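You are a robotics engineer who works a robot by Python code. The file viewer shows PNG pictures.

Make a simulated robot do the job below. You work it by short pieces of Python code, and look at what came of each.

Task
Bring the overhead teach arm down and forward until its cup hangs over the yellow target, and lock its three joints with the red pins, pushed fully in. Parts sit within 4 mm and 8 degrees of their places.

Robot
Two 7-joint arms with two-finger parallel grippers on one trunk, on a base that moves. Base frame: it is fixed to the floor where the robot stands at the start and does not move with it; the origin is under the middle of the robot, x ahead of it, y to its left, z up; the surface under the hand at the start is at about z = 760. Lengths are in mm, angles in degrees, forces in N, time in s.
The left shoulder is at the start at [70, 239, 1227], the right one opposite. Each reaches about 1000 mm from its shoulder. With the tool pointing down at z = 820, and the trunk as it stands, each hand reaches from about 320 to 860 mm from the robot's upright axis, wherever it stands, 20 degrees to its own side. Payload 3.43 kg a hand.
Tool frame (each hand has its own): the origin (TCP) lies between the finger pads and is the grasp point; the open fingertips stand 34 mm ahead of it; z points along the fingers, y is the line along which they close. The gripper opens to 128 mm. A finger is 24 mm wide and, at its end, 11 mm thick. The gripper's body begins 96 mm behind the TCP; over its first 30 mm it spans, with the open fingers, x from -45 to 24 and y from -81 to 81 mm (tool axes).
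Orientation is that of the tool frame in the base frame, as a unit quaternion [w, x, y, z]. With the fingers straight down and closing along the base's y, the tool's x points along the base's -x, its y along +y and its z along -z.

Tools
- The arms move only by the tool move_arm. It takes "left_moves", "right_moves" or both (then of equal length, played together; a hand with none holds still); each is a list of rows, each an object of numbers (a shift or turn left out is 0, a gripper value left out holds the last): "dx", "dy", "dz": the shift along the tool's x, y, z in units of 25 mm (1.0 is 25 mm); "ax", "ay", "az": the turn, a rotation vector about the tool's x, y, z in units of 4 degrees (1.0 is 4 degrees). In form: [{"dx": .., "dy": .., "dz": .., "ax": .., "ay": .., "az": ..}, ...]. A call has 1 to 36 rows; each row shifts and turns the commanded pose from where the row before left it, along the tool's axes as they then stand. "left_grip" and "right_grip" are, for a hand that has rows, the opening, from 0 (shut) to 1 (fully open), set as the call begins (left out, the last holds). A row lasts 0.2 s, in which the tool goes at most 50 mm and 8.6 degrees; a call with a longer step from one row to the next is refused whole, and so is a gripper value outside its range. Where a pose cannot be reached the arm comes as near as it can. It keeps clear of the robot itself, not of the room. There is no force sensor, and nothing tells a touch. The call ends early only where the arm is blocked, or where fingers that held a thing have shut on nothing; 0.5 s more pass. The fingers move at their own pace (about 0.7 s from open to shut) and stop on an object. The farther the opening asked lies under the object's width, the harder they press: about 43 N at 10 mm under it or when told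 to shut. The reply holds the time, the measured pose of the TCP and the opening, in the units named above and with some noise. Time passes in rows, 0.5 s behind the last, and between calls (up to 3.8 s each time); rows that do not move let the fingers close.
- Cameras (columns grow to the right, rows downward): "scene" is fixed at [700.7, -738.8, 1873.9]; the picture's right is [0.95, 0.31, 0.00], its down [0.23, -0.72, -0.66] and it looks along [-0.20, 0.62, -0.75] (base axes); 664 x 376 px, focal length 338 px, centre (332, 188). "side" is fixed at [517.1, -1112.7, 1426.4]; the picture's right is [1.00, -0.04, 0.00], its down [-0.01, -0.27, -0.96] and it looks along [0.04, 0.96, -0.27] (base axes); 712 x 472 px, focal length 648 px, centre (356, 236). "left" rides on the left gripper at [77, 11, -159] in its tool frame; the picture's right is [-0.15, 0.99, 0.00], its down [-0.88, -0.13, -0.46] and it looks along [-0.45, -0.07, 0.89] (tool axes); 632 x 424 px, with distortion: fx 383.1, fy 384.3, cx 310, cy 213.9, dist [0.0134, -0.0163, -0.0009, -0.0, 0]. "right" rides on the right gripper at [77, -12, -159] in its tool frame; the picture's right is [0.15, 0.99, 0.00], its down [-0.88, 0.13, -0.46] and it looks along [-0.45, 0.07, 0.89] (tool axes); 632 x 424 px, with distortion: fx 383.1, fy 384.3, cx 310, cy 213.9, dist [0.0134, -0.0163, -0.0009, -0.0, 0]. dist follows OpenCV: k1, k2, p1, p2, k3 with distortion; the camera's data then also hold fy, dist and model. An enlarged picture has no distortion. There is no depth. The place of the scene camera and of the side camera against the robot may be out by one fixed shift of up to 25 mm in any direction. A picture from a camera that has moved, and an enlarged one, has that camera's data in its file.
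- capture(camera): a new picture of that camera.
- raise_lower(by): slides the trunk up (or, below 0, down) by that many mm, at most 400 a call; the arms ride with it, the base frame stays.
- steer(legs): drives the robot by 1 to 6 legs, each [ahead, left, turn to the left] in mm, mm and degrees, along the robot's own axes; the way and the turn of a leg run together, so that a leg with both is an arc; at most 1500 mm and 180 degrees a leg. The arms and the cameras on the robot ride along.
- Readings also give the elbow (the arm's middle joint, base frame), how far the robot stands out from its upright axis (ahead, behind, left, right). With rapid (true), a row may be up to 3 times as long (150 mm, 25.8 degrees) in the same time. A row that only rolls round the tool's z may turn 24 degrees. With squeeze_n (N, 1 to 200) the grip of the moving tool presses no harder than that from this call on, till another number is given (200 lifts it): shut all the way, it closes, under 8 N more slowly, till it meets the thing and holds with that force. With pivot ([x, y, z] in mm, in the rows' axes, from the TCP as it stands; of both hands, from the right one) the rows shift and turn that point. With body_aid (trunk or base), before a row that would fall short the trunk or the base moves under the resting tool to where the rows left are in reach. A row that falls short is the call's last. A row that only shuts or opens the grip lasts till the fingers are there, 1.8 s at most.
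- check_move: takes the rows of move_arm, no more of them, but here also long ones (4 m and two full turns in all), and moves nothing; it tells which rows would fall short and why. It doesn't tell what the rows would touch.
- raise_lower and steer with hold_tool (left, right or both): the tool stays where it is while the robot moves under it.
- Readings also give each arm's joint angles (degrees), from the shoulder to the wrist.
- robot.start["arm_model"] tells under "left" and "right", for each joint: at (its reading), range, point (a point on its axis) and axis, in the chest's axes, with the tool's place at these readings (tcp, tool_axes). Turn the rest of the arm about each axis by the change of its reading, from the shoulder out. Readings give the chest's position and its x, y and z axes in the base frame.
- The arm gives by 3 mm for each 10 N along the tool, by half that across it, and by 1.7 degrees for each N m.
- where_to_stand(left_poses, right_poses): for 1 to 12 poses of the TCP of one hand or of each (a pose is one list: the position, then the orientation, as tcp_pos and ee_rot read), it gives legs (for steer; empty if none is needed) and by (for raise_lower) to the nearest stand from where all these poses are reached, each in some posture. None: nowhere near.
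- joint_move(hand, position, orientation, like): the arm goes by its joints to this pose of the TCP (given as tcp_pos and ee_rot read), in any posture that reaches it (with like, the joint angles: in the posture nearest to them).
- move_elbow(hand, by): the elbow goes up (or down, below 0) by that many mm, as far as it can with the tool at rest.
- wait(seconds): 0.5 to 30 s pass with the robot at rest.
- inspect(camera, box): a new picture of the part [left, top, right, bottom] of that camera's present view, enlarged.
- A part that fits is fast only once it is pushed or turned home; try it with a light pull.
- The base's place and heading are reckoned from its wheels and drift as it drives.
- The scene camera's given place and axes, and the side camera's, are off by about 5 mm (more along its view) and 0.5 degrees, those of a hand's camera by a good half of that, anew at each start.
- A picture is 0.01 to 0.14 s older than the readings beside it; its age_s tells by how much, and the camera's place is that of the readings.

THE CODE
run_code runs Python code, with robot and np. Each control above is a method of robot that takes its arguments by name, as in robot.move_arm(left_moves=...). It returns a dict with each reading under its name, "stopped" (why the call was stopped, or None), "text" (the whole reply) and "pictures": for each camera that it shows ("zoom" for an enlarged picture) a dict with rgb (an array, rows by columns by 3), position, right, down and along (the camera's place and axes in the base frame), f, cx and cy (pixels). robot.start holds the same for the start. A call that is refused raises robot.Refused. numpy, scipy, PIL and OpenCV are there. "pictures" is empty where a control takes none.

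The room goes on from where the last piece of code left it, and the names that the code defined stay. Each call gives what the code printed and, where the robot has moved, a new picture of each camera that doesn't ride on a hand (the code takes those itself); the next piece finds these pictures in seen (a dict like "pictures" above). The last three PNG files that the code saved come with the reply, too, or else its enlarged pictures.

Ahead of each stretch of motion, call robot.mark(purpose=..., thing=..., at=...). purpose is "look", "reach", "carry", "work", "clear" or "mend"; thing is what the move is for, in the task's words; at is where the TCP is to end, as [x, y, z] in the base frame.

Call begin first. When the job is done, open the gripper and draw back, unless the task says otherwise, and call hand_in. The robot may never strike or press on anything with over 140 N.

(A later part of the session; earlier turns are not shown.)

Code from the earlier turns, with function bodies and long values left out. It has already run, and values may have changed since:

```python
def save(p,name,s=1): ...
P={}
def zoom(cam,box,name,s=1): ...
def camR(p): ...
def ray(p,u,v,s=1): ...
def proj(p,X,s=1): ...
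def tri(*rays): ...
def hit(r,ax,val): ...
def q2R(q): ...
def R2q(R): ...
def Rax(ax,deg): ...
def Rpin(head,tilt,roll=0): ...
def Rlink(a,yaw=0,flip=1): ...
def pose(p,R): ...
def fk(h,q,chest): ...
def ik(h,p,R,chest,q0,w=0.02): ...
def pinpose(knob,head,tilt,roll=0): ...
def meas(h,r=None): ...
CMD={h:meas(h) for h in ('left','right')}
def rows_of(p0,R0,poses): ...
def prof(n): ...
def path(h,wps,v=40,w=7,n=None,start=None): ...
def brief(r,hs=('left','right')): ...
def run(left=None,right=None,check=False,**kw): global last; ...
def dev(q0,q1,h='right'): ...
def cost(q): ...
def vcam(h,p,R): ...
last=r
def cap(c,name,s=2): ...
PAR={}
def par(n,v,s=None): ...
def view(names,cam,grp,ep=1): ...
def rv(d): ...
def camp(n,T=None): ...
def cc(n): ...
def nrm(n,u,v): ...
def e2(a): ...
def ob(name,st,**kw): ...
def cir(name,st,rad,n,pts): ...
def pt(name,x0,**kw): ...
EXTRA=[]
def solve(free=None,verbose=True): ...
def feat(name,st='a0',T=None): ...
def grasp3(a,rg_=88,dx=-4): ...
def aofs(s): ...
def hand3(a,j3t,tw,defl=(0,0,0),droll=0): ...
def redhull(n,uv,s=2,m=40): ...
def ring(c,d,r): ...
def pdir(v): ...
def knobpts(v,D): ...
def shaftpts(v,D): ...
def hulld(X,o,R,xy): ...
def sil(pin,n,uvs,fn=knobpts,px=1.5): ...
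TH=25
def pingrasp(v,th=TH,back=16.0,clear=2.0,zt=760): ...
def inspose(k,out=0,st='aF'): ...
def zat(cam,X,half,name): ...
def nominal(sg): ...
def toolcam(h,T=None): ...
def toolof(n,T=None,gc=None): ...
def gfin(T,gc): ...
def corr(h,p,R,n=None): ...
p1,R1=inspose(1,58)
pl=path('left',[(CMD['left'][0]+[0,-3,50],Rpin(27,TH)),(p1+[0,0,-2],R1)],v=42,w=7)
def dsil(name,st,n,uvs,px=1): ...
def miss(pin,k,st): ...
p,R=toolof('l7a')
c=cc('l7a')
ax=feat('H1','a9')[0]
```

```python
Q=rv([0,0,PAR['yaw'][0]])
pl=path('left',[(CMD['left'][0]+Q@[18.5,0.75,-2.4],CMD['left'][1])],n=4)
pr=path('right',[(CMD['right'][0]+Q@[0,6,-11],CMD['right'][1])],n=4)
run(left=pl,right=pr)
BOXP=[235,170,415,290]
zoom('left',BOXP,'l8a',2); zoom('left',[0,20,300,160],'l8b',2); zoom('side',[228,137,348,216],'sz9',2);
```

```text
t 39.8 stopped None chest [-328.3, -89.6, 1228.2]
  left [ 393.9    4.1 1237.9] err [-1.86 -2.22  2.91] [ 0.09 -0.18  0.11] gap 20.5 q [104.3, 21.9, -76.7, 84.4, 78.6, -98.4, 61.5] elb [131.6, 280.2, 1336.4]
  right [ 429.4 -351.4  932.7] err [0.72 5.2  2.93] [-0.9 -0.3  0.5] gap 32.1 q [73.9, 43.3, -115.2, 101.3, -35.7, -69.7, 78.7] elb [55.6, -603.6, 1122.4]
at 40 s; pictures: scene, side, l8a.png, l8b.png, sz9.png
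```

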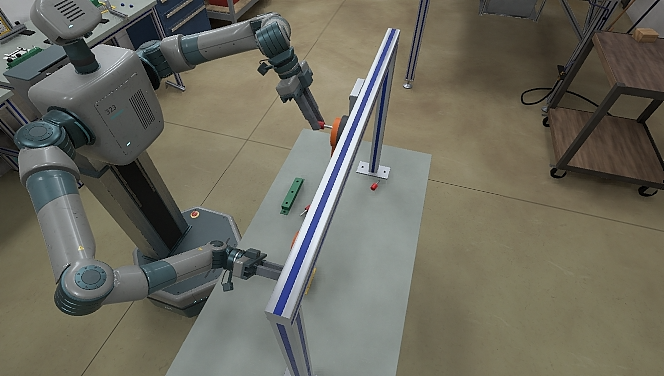

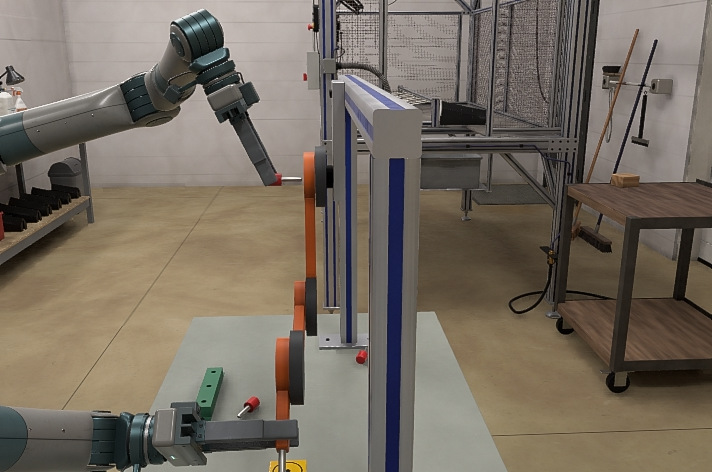

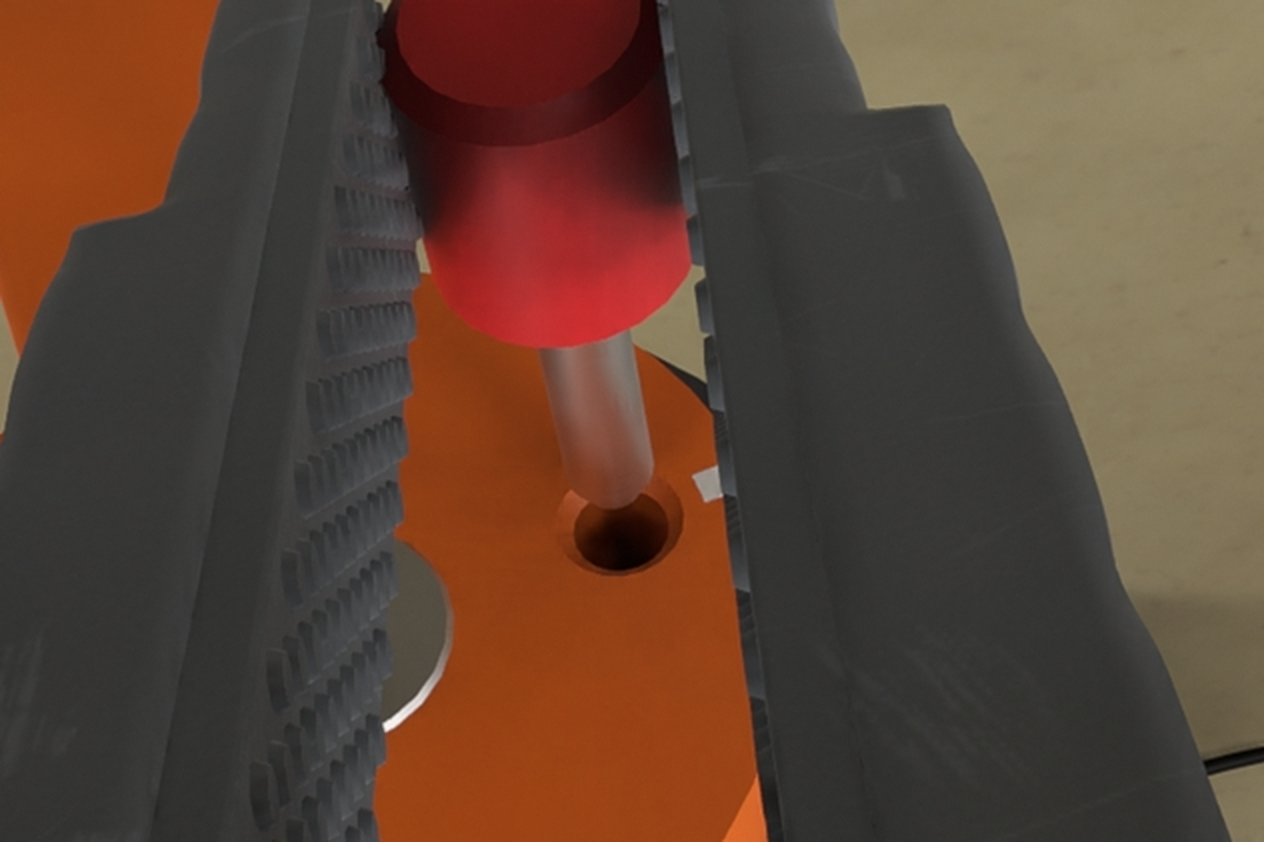

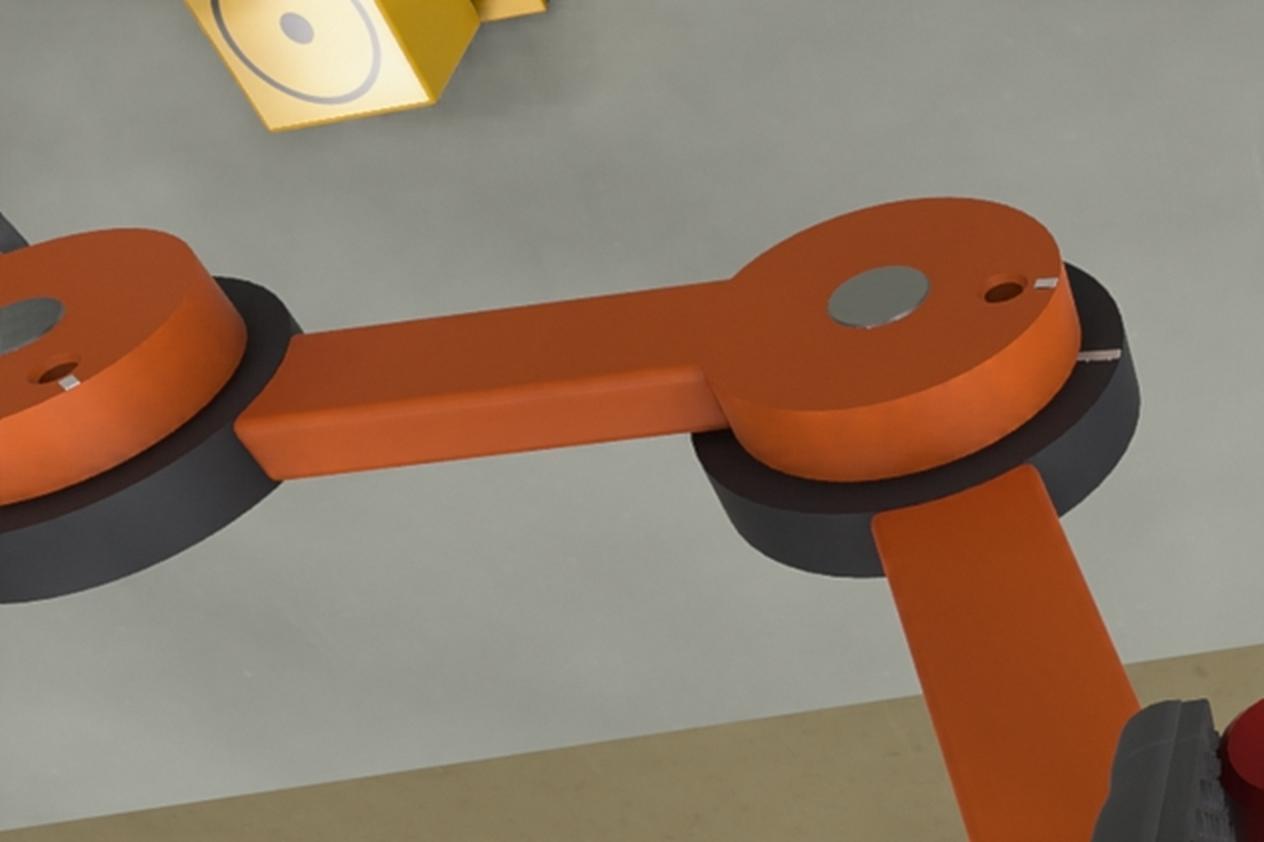

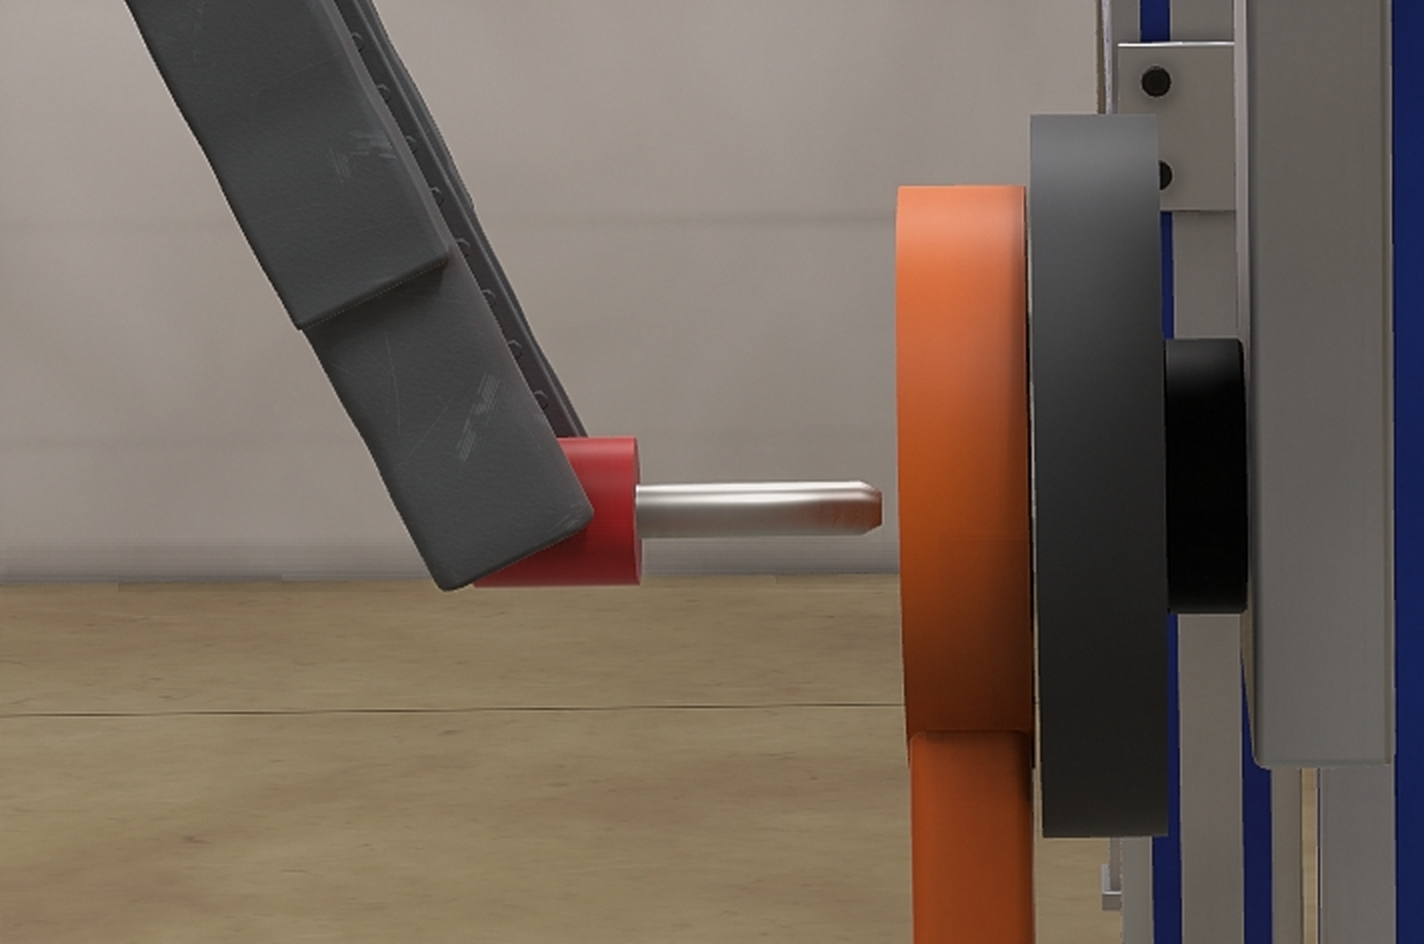

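```python
view(['l8a','l8b'],'left','l8'); view(['sz9'],'side','s',0)
par('a10',[-106,-176,-139])
ob('H1','a10',l8a=(619,524)); ob('C2','a10',l8b=(878,295)); ob('H2','a10',l8b=(1002,288)); ob('M2','a10',l8b=(1045,283)); ob('S2','a10',l8b=(1120,354)); ob('H3','a10',l8b=(54,369)); ob('M3','a10',l8b=(69,382)); ob('tgt',None,l8b=(296,28))
cir('J3','a10','Ro','l8b',[(130,228),(185,245),(40,242)])
par('q2',[424,4,1212,1,0],[50,50,50,1,3])
sil('q2','sz9',[(565,438),(630,437),(643,510),(630,584),(490,586)],knobpts,1); sil('q2','sz9',[(645,485),(750,482),(858,481),(882,507),(858,535),(750,537),(645,538)],shaftpts,1)
sil('q2','l8a',[(438,282),(465,318),(510,341),(560,348),(620,336),(665,307),(690,270)],knobpts,1.5); sil('q2','l8a',[(540,352),(554,419),(569,481),(610,508),(653,469),(643,399),(632,336)],shaftpts,1.5)
solve(free=['a10','q2','g_l8']); miss('q2',1,'a10')
```

```text
a10 [-106.24 -175.92 -138.12] +- [0.08 0.16 0.71]
q2 [ 423.6     6.03 1210.97    0.91    0.14] +- [0.19 0.2  0.1  0.33 0.28]
g_l8 [-0.3  -0.29  0.16  0.07  0.03 -0.04] +- [0.27 0.27 0.34 0.06 0.05 0.06]
rms 0.4405804326359679 bad [] []
tip-hole [-4.03  0.14 -1.09] knobface-hole [-40.03   0.24  -1.17] yaw err -0.15950567553611883 pitch 0.13845570383786795
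at 40 s; pictures: none, as the robot has not moved
```

```python
robot.mark(purpose='work',thing='red pin: push it fully into the shoulder joint',at=[float(x) for x in inspose(1)[0]])
c0=CMD['left'][0]
pl=path('left',[(c0+Q@[2.5,-0.1,1.3],CMD['left'][1]),(c0+Q@[18,-0.1,1.3],CMD['left'][1])],n=5)
pr=path('right',[(CMD['right'][0]+Q@[0,7,-5],CMD['right'][1])],n=5)
run(left=pl,right=pr)
zoom('left',BOXP,'l9a',2); zoom('left',[0,20,300,160],'l9b',2); zoom('side',[228,137,348,216],'sz10',2);
```

```text
t 41.2 stopped None chest [-326.8, -92.9, 1226.3]
  left [ 412.2    5.  1238.3] err [-1.56 -1.55  2.01] [0.17 0.04 0.24] gap 20.5 q [104.4, 20.4, -76.9, 80.0, 78.0, -97.9, 58.7] elb [133.1, 266.2, 1337.1]
  right [ 430.  -351.2  925. ] err [ 1.45 -1.59  0.23] [-0.44 -0.17  0.18] gap 31.9 q [73.2, 42.7, -114.9, 100.8, -35.7, -70.1, 79.0] elb [53.6, -602.2, 1118.1]
at 41 s; pictures: scene, side, l9a.png, l9b.png, sz10.png
```

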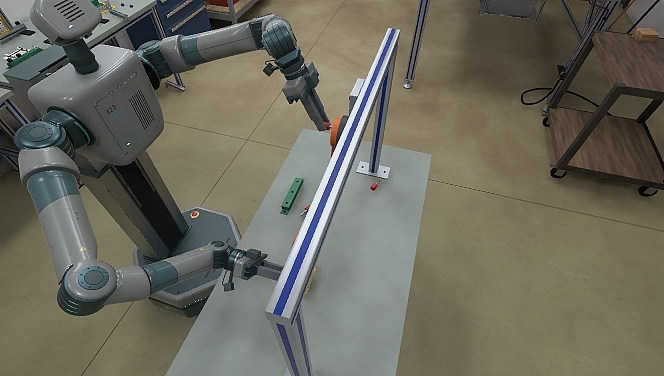

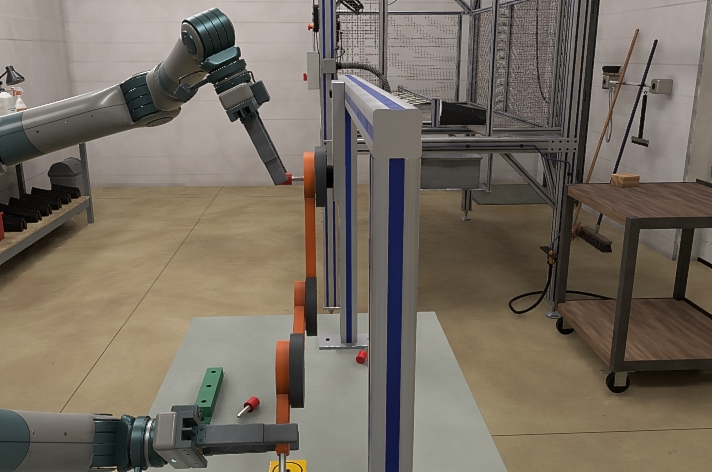

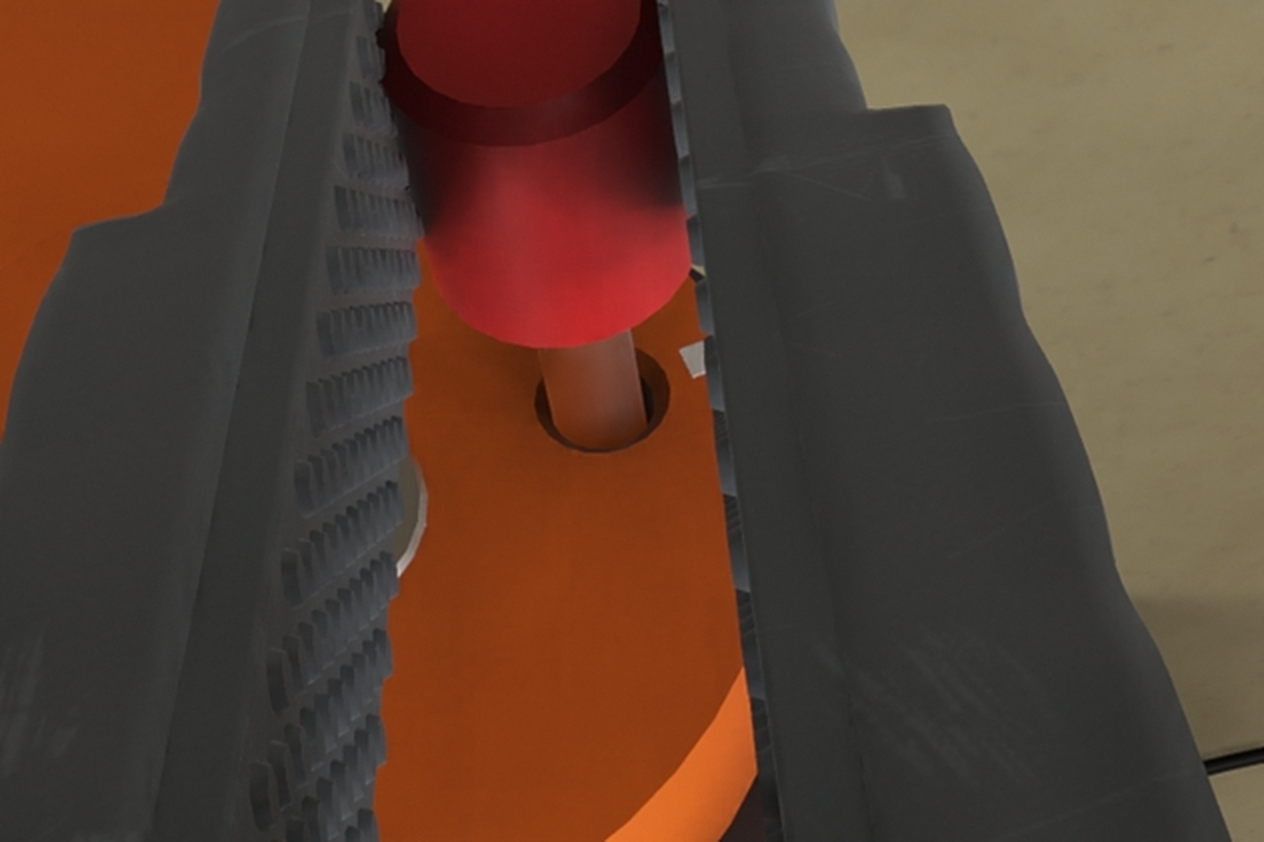

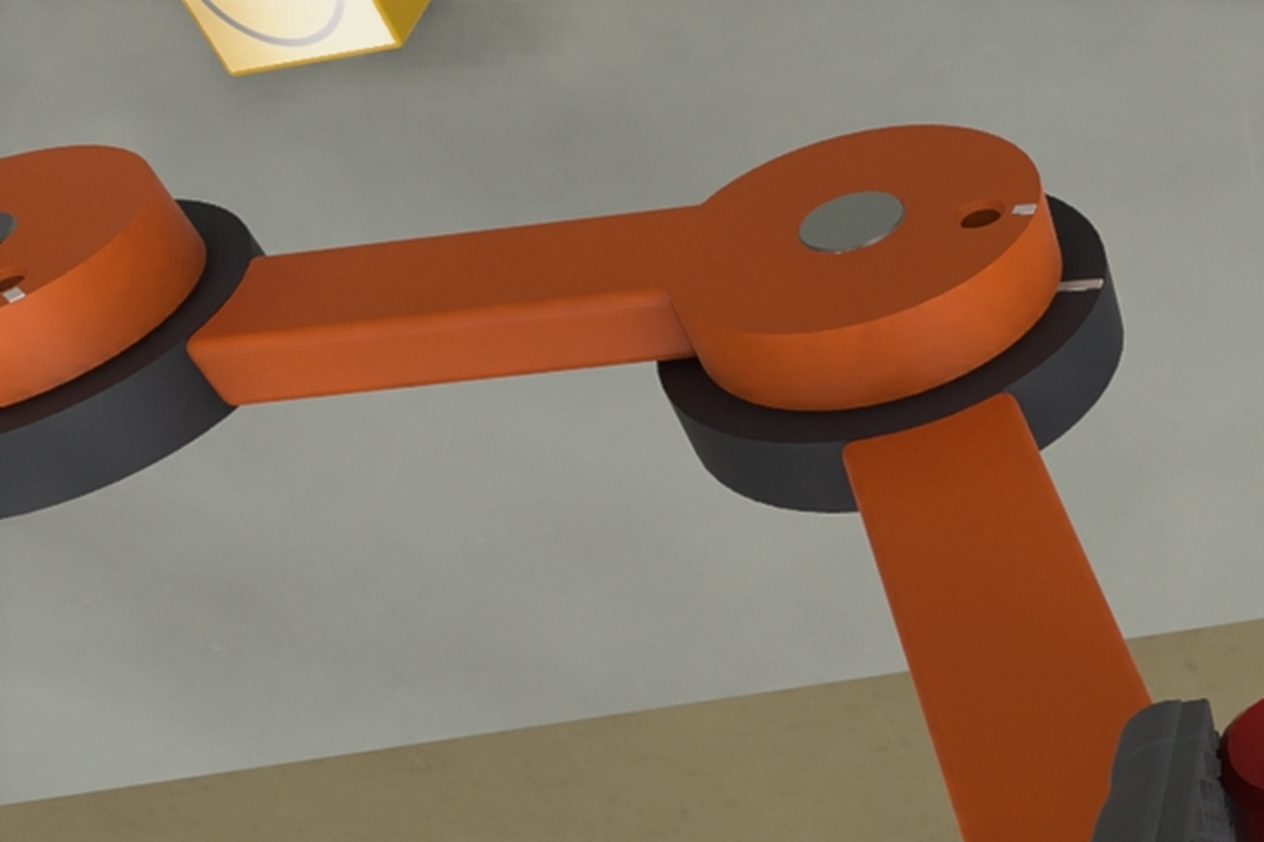

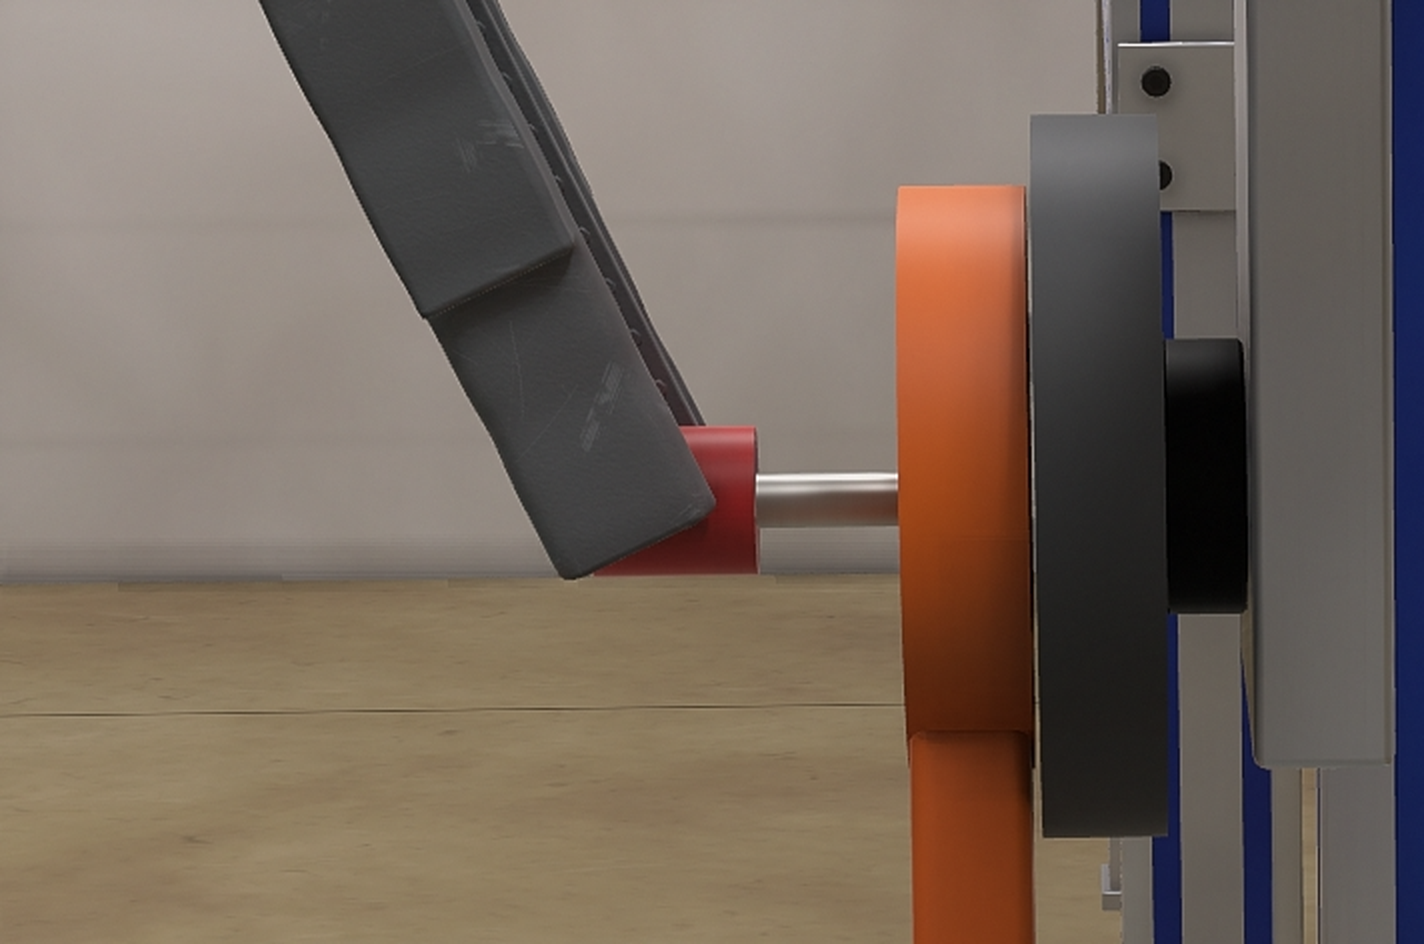

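```python
pl=path('left',[(CMD['left'][0]+Q@[4,0.1,0.2],CMD['left'][1])],n=3)
pr=path('right',[(CMD['right'][0]+Q@[-0.7,10.5,0.5],CMD['right'][1])],n=3)
run(left=pl,right=pr)
zoom('left',BOXP,'l10a',2); zoom('left',[0,20,300,160],'l10b',2); cap('right','right10');
```

```text
t 42.3 stopped None chest [-326.7, -94.0, 1226.0]
  left [ 416.5    4.7 1240.2] err [-1.26 -2.03  3.71] [0.43 0.16 0.65] gap 20.5 q [104.4, 20.2, -77.0, 79.1, 77.7, -98.0, 58.3] elb [133.8, 267.2, 1336.0]
  right [ 429.8 -347.9  921. ] err [ 2.15 -8.78 -4.27] [ 0.15 -0.04  0.04] gap 31.9 q [72.6, 42.3, -114.4, 100.7, -35.5, -70.5, 79.1] elb [53.6, -599.8, 1115.5]
at 42 s; pictures: scene, side, l10a.png, l10b.png, right10.png
```

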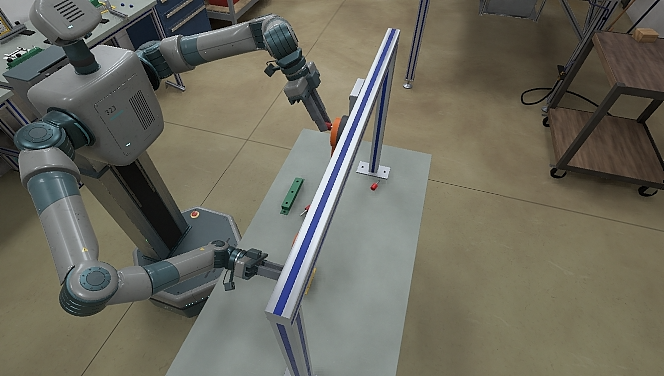

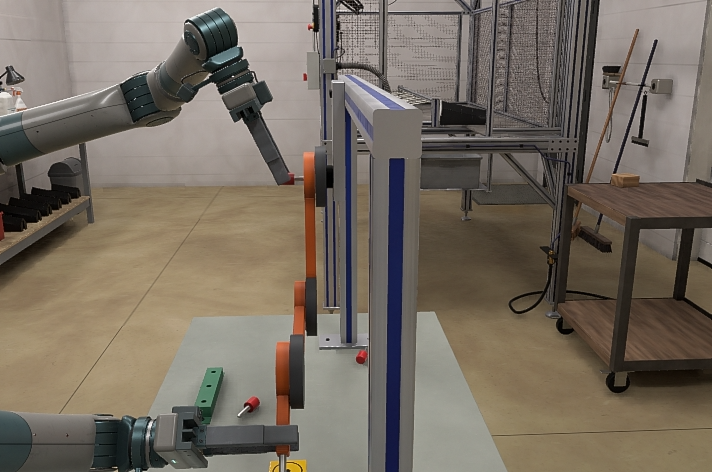

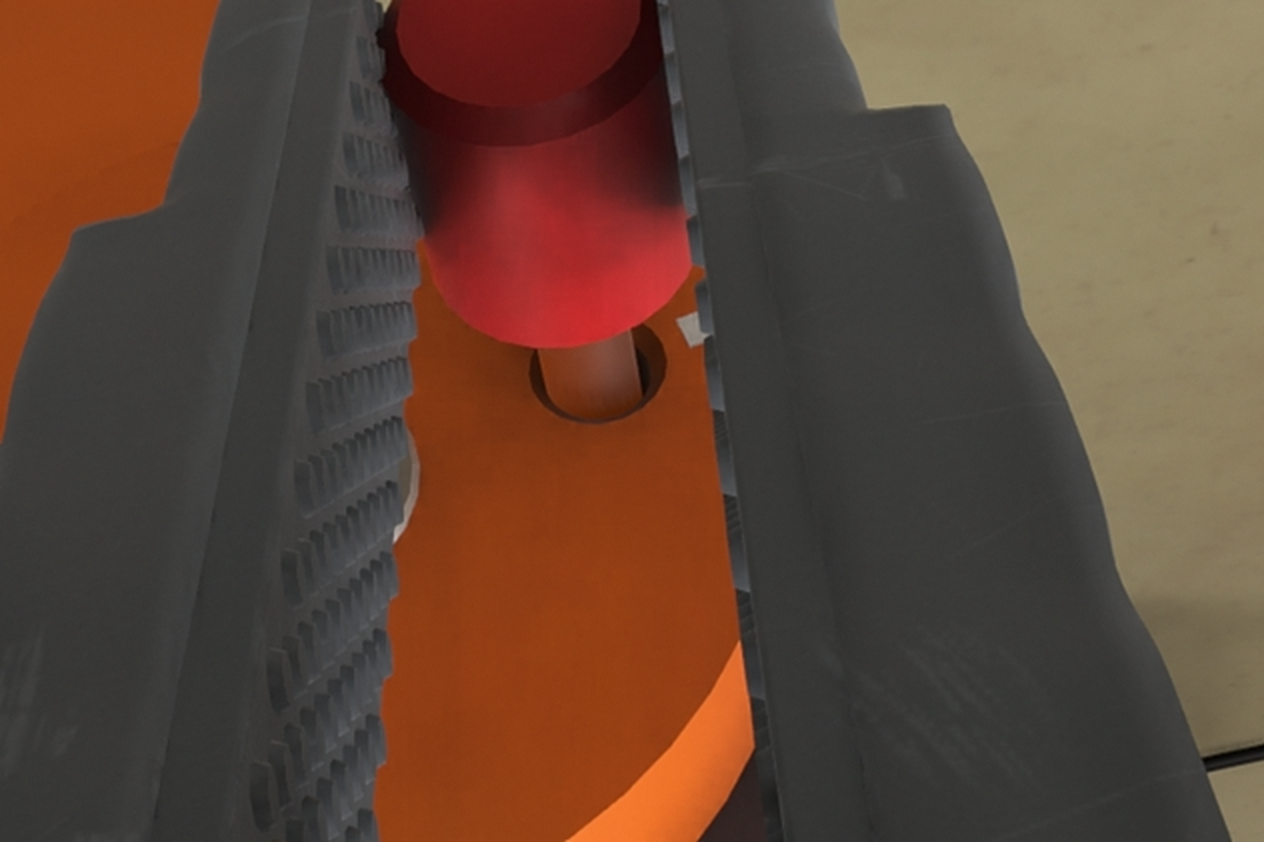

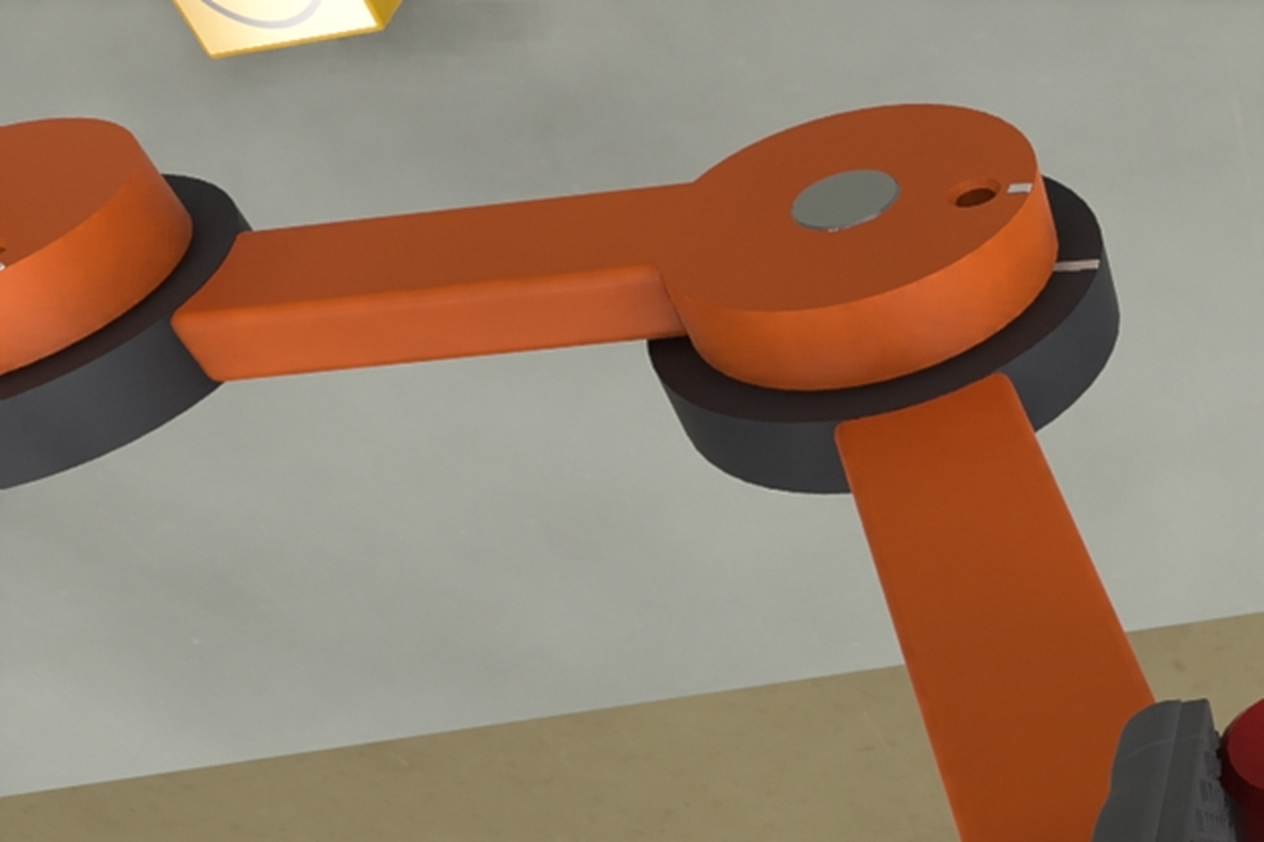

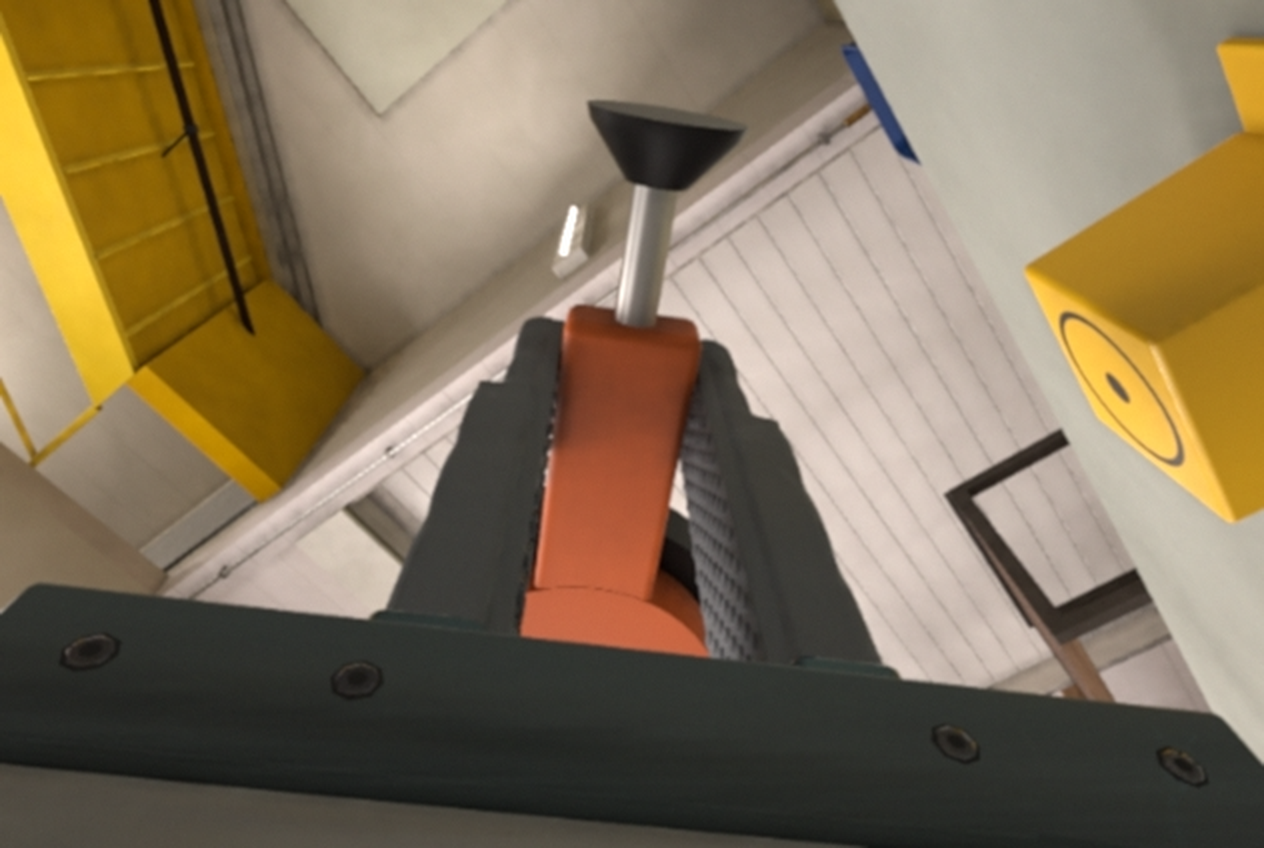

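```python
view(['l10a','l10b'],'left','l10'); view(['right10'],'right','r10')
par('a11',[-106,-174,-136])
ob('H1','a11',l10a=(597,369)); ob('C2','a11',l10b=(845,199)); ob('H2','a11',l10b=(974,193)); ob('M2','a11',l10b=(1019,188)); ob('S2','a11',l10b=(1098,264))
ob('U3','a11',right10=(667,114)); ob('tgt',None,right10=(1118,388))
pt('tc',[470,-308,821],l8b=(272,131),l10b=(213,56)); pt('tc2',[470,-248,821],l8b=(434,104),l10b=(382,29))
cir('J3','a11','Ro','l10b',[(70,118),(128,133),(5,125)]); cir('J3','a11','Ro','right10',[(535,590),(590,587),(650,599),(697,628)])
solve(free=['a11','g_l10','g_r10','tc','tc2']); print(np.diff(PAR['a11']))
```

```text
a11 [-105.87 -173.72 -135.76] +- [0.08 0.13 0.21]
g_l10 [-0.47 -0.29  0.21  0.04  0.01 -0.01] +- [0.28 0.29 0.36 0.06 0.05 0.05]
g_r10 [ 0.05 -0.04 -1.15 -0.02  0.04 -0.  ] +- [0.35 0.3  0.53 0.08 0.09 0.09]
tc [ 462.66 -295.5   833.48] +- [ 6.05  9.48 15.94]
tc2 [ 462.37 -244.02  833.03] +- [ 6.    7.86 15.86]
rms 0.46042487928971604 bad [] []
[-67.85  37.96]
at 42 s; pictures: none, as the robot has not moved
```

```python
def push(d,n,side=(0,0)):
    x0=meas('left')[0][0]
    run(left=path('left',[(CMD['left'][0]+Q@[d,side[0],side[1]],CMD['left'][1])],n=n)); dx=meas('left')[0][0]-x0; print('went',round(dx,1),'of',d); return dx
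if push(8,3)>6.3: push(12,4)
zoom('left',BOXP,'l11a',2); zoom('side',[228,137,348,216],'sz11',2);
```

```text
t 43.2 stopped None chest [-326.6, -94.1, 1226.1]
  left [ 422.7    5.2 1239.8] err [-3.06 -1.68  3.31] [0.46 0.18 0.54] gap 20.5 q [104.4, 19.7, -77.0, 77.4, 77.4, -97.5, 57.0] elb [132.3, 262.6, 1340.1]
went 6.2 of 8
at 43 s; pictures: scene, side, l11a.png, sz11.png
```

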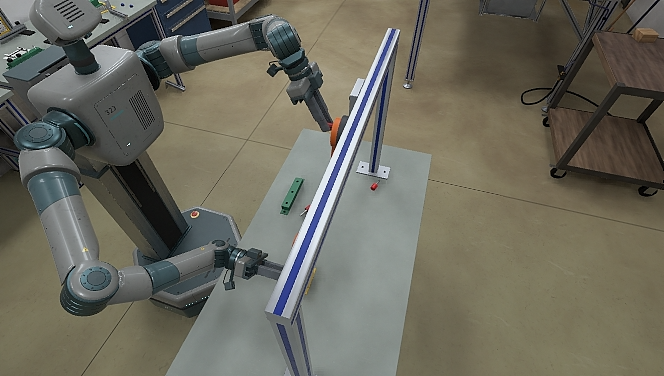

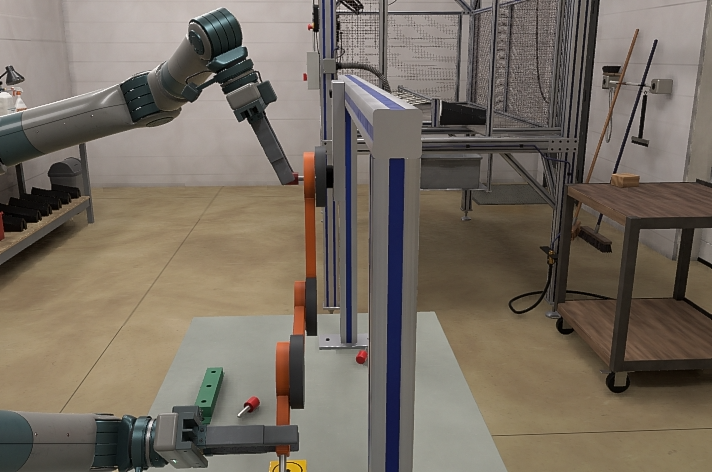

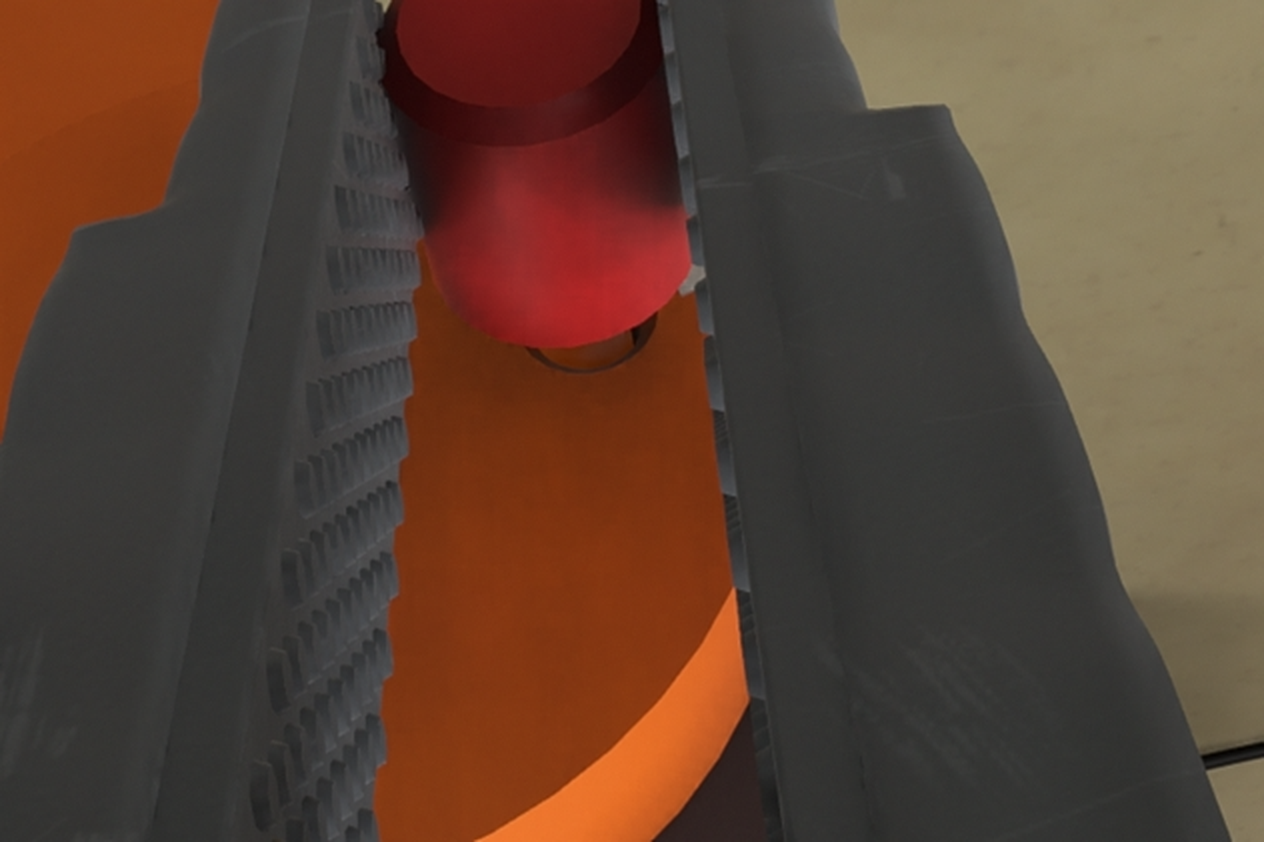

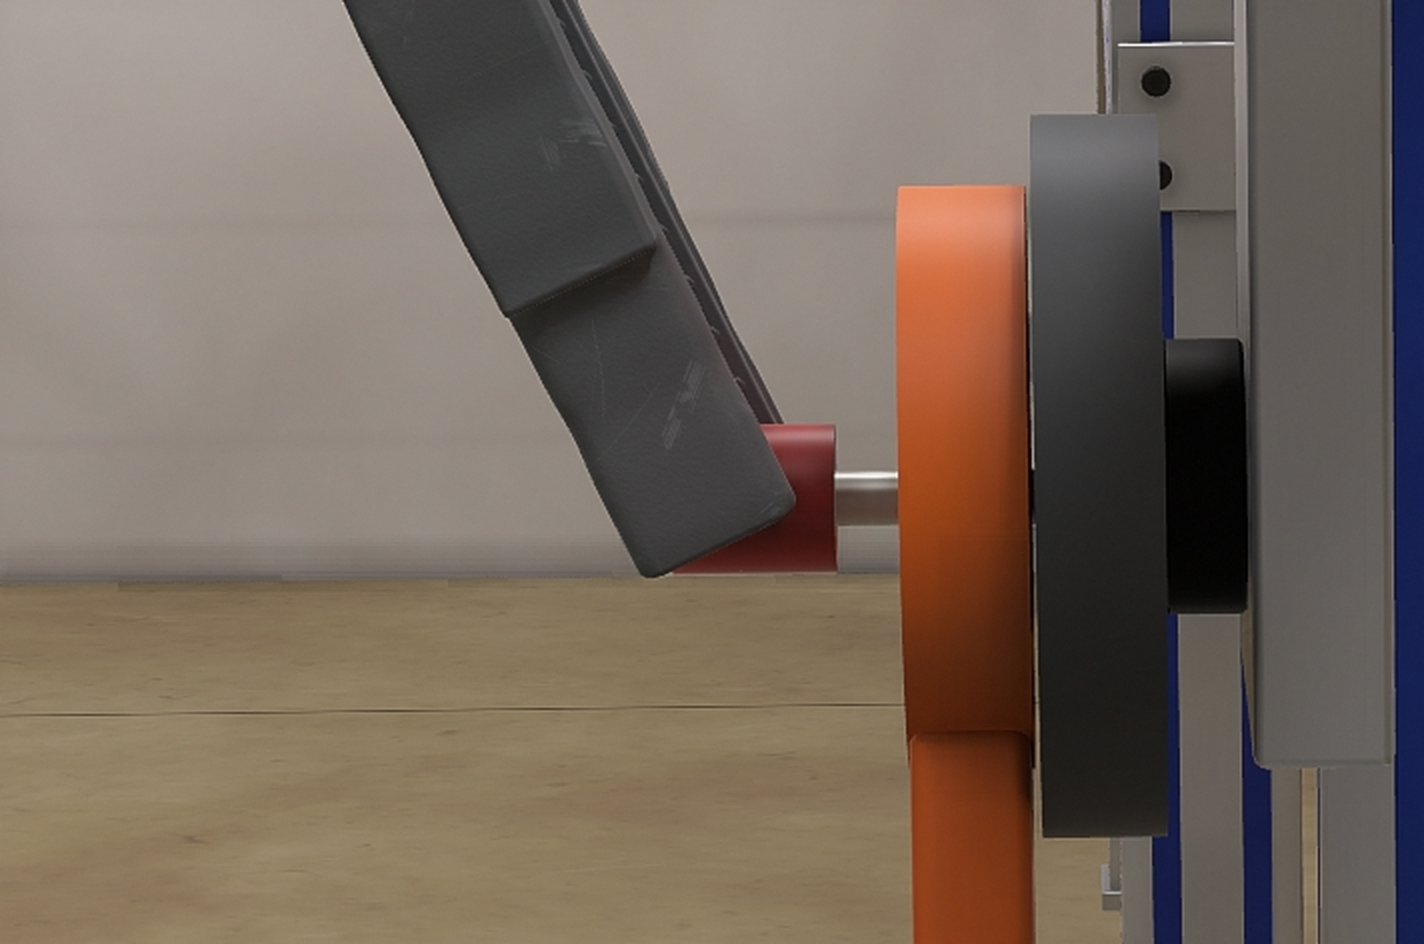

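```python
push(14,4,(0.5,0))
zoom('left',BOXP,'l12a',2); zoom('side',[228,137,348,216],'sz12',2);
```

```text
t 44.2 stopped None chest [-327.9, -95.0, 1226.3]
  left [ 434.5    4.2 1239.2] err [-5.24 -3.44  2.71] [0.39 0.52 0.29] gap 20.5 q [104.2, 18.6, -77.0, 73.9, 77.2, -97.0, 54.5] elb [138.1, 253.1, 1336.1]
went 11.8 of 14
at 44 s; pictures: scene, side, l12a.png, sz12.png
```

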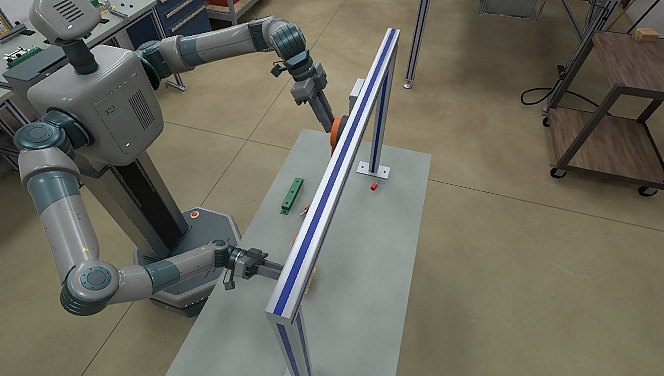

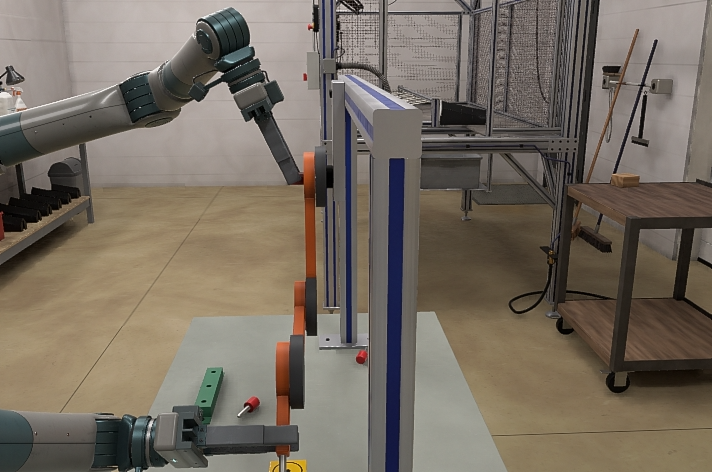

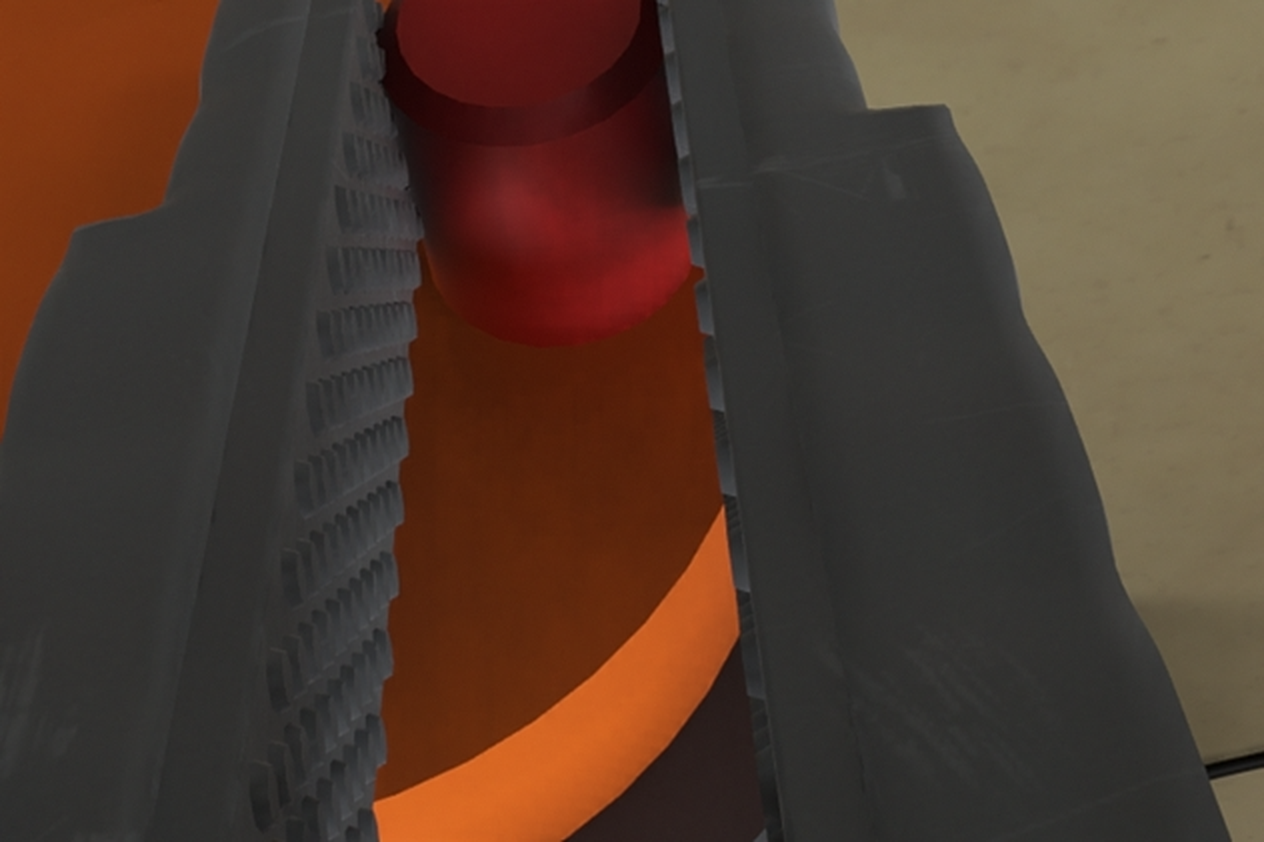

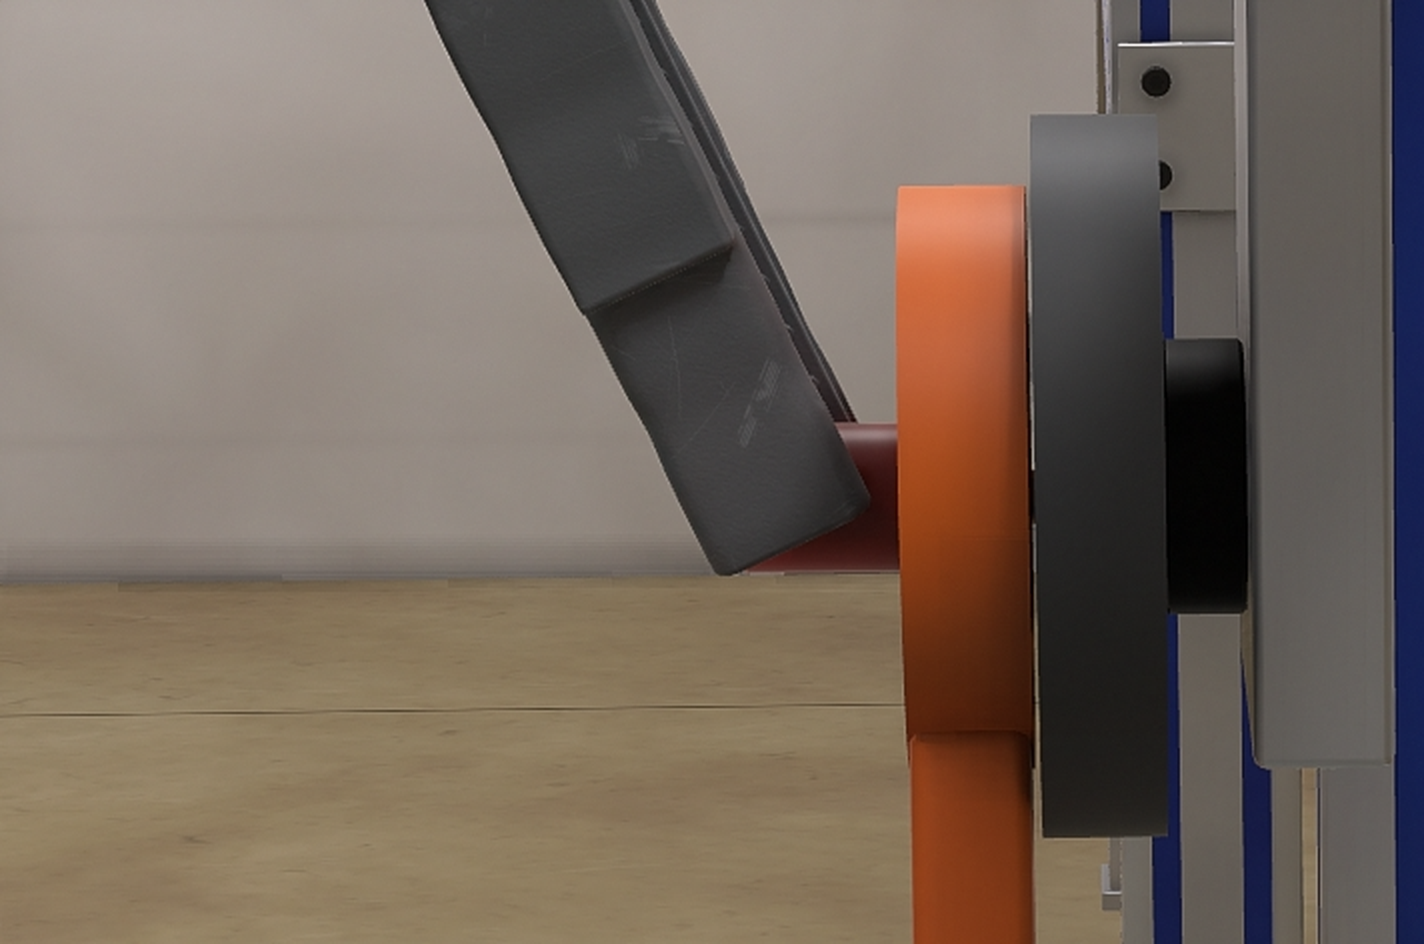

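```python
push(-6,2)
zoom('side',[228,137,348,216],'sz13',2);
```

```text
t 44.9 stopped None chest [-325.9, -93.7, 1226.4]
  left [ 434.2    4.2 1238.8] err [ 0.45 -3.33  2.31] [ 0.46 -0.18  0.54] gap 20.5 q [104.1, 19.0, -76.9, 75.1, 76.7, -96.8, 55.3] elb [135.2, 254.5, 1337.2]
went -0.3 of -6
at 45 s; pictures: scene, side, sz13.png
```

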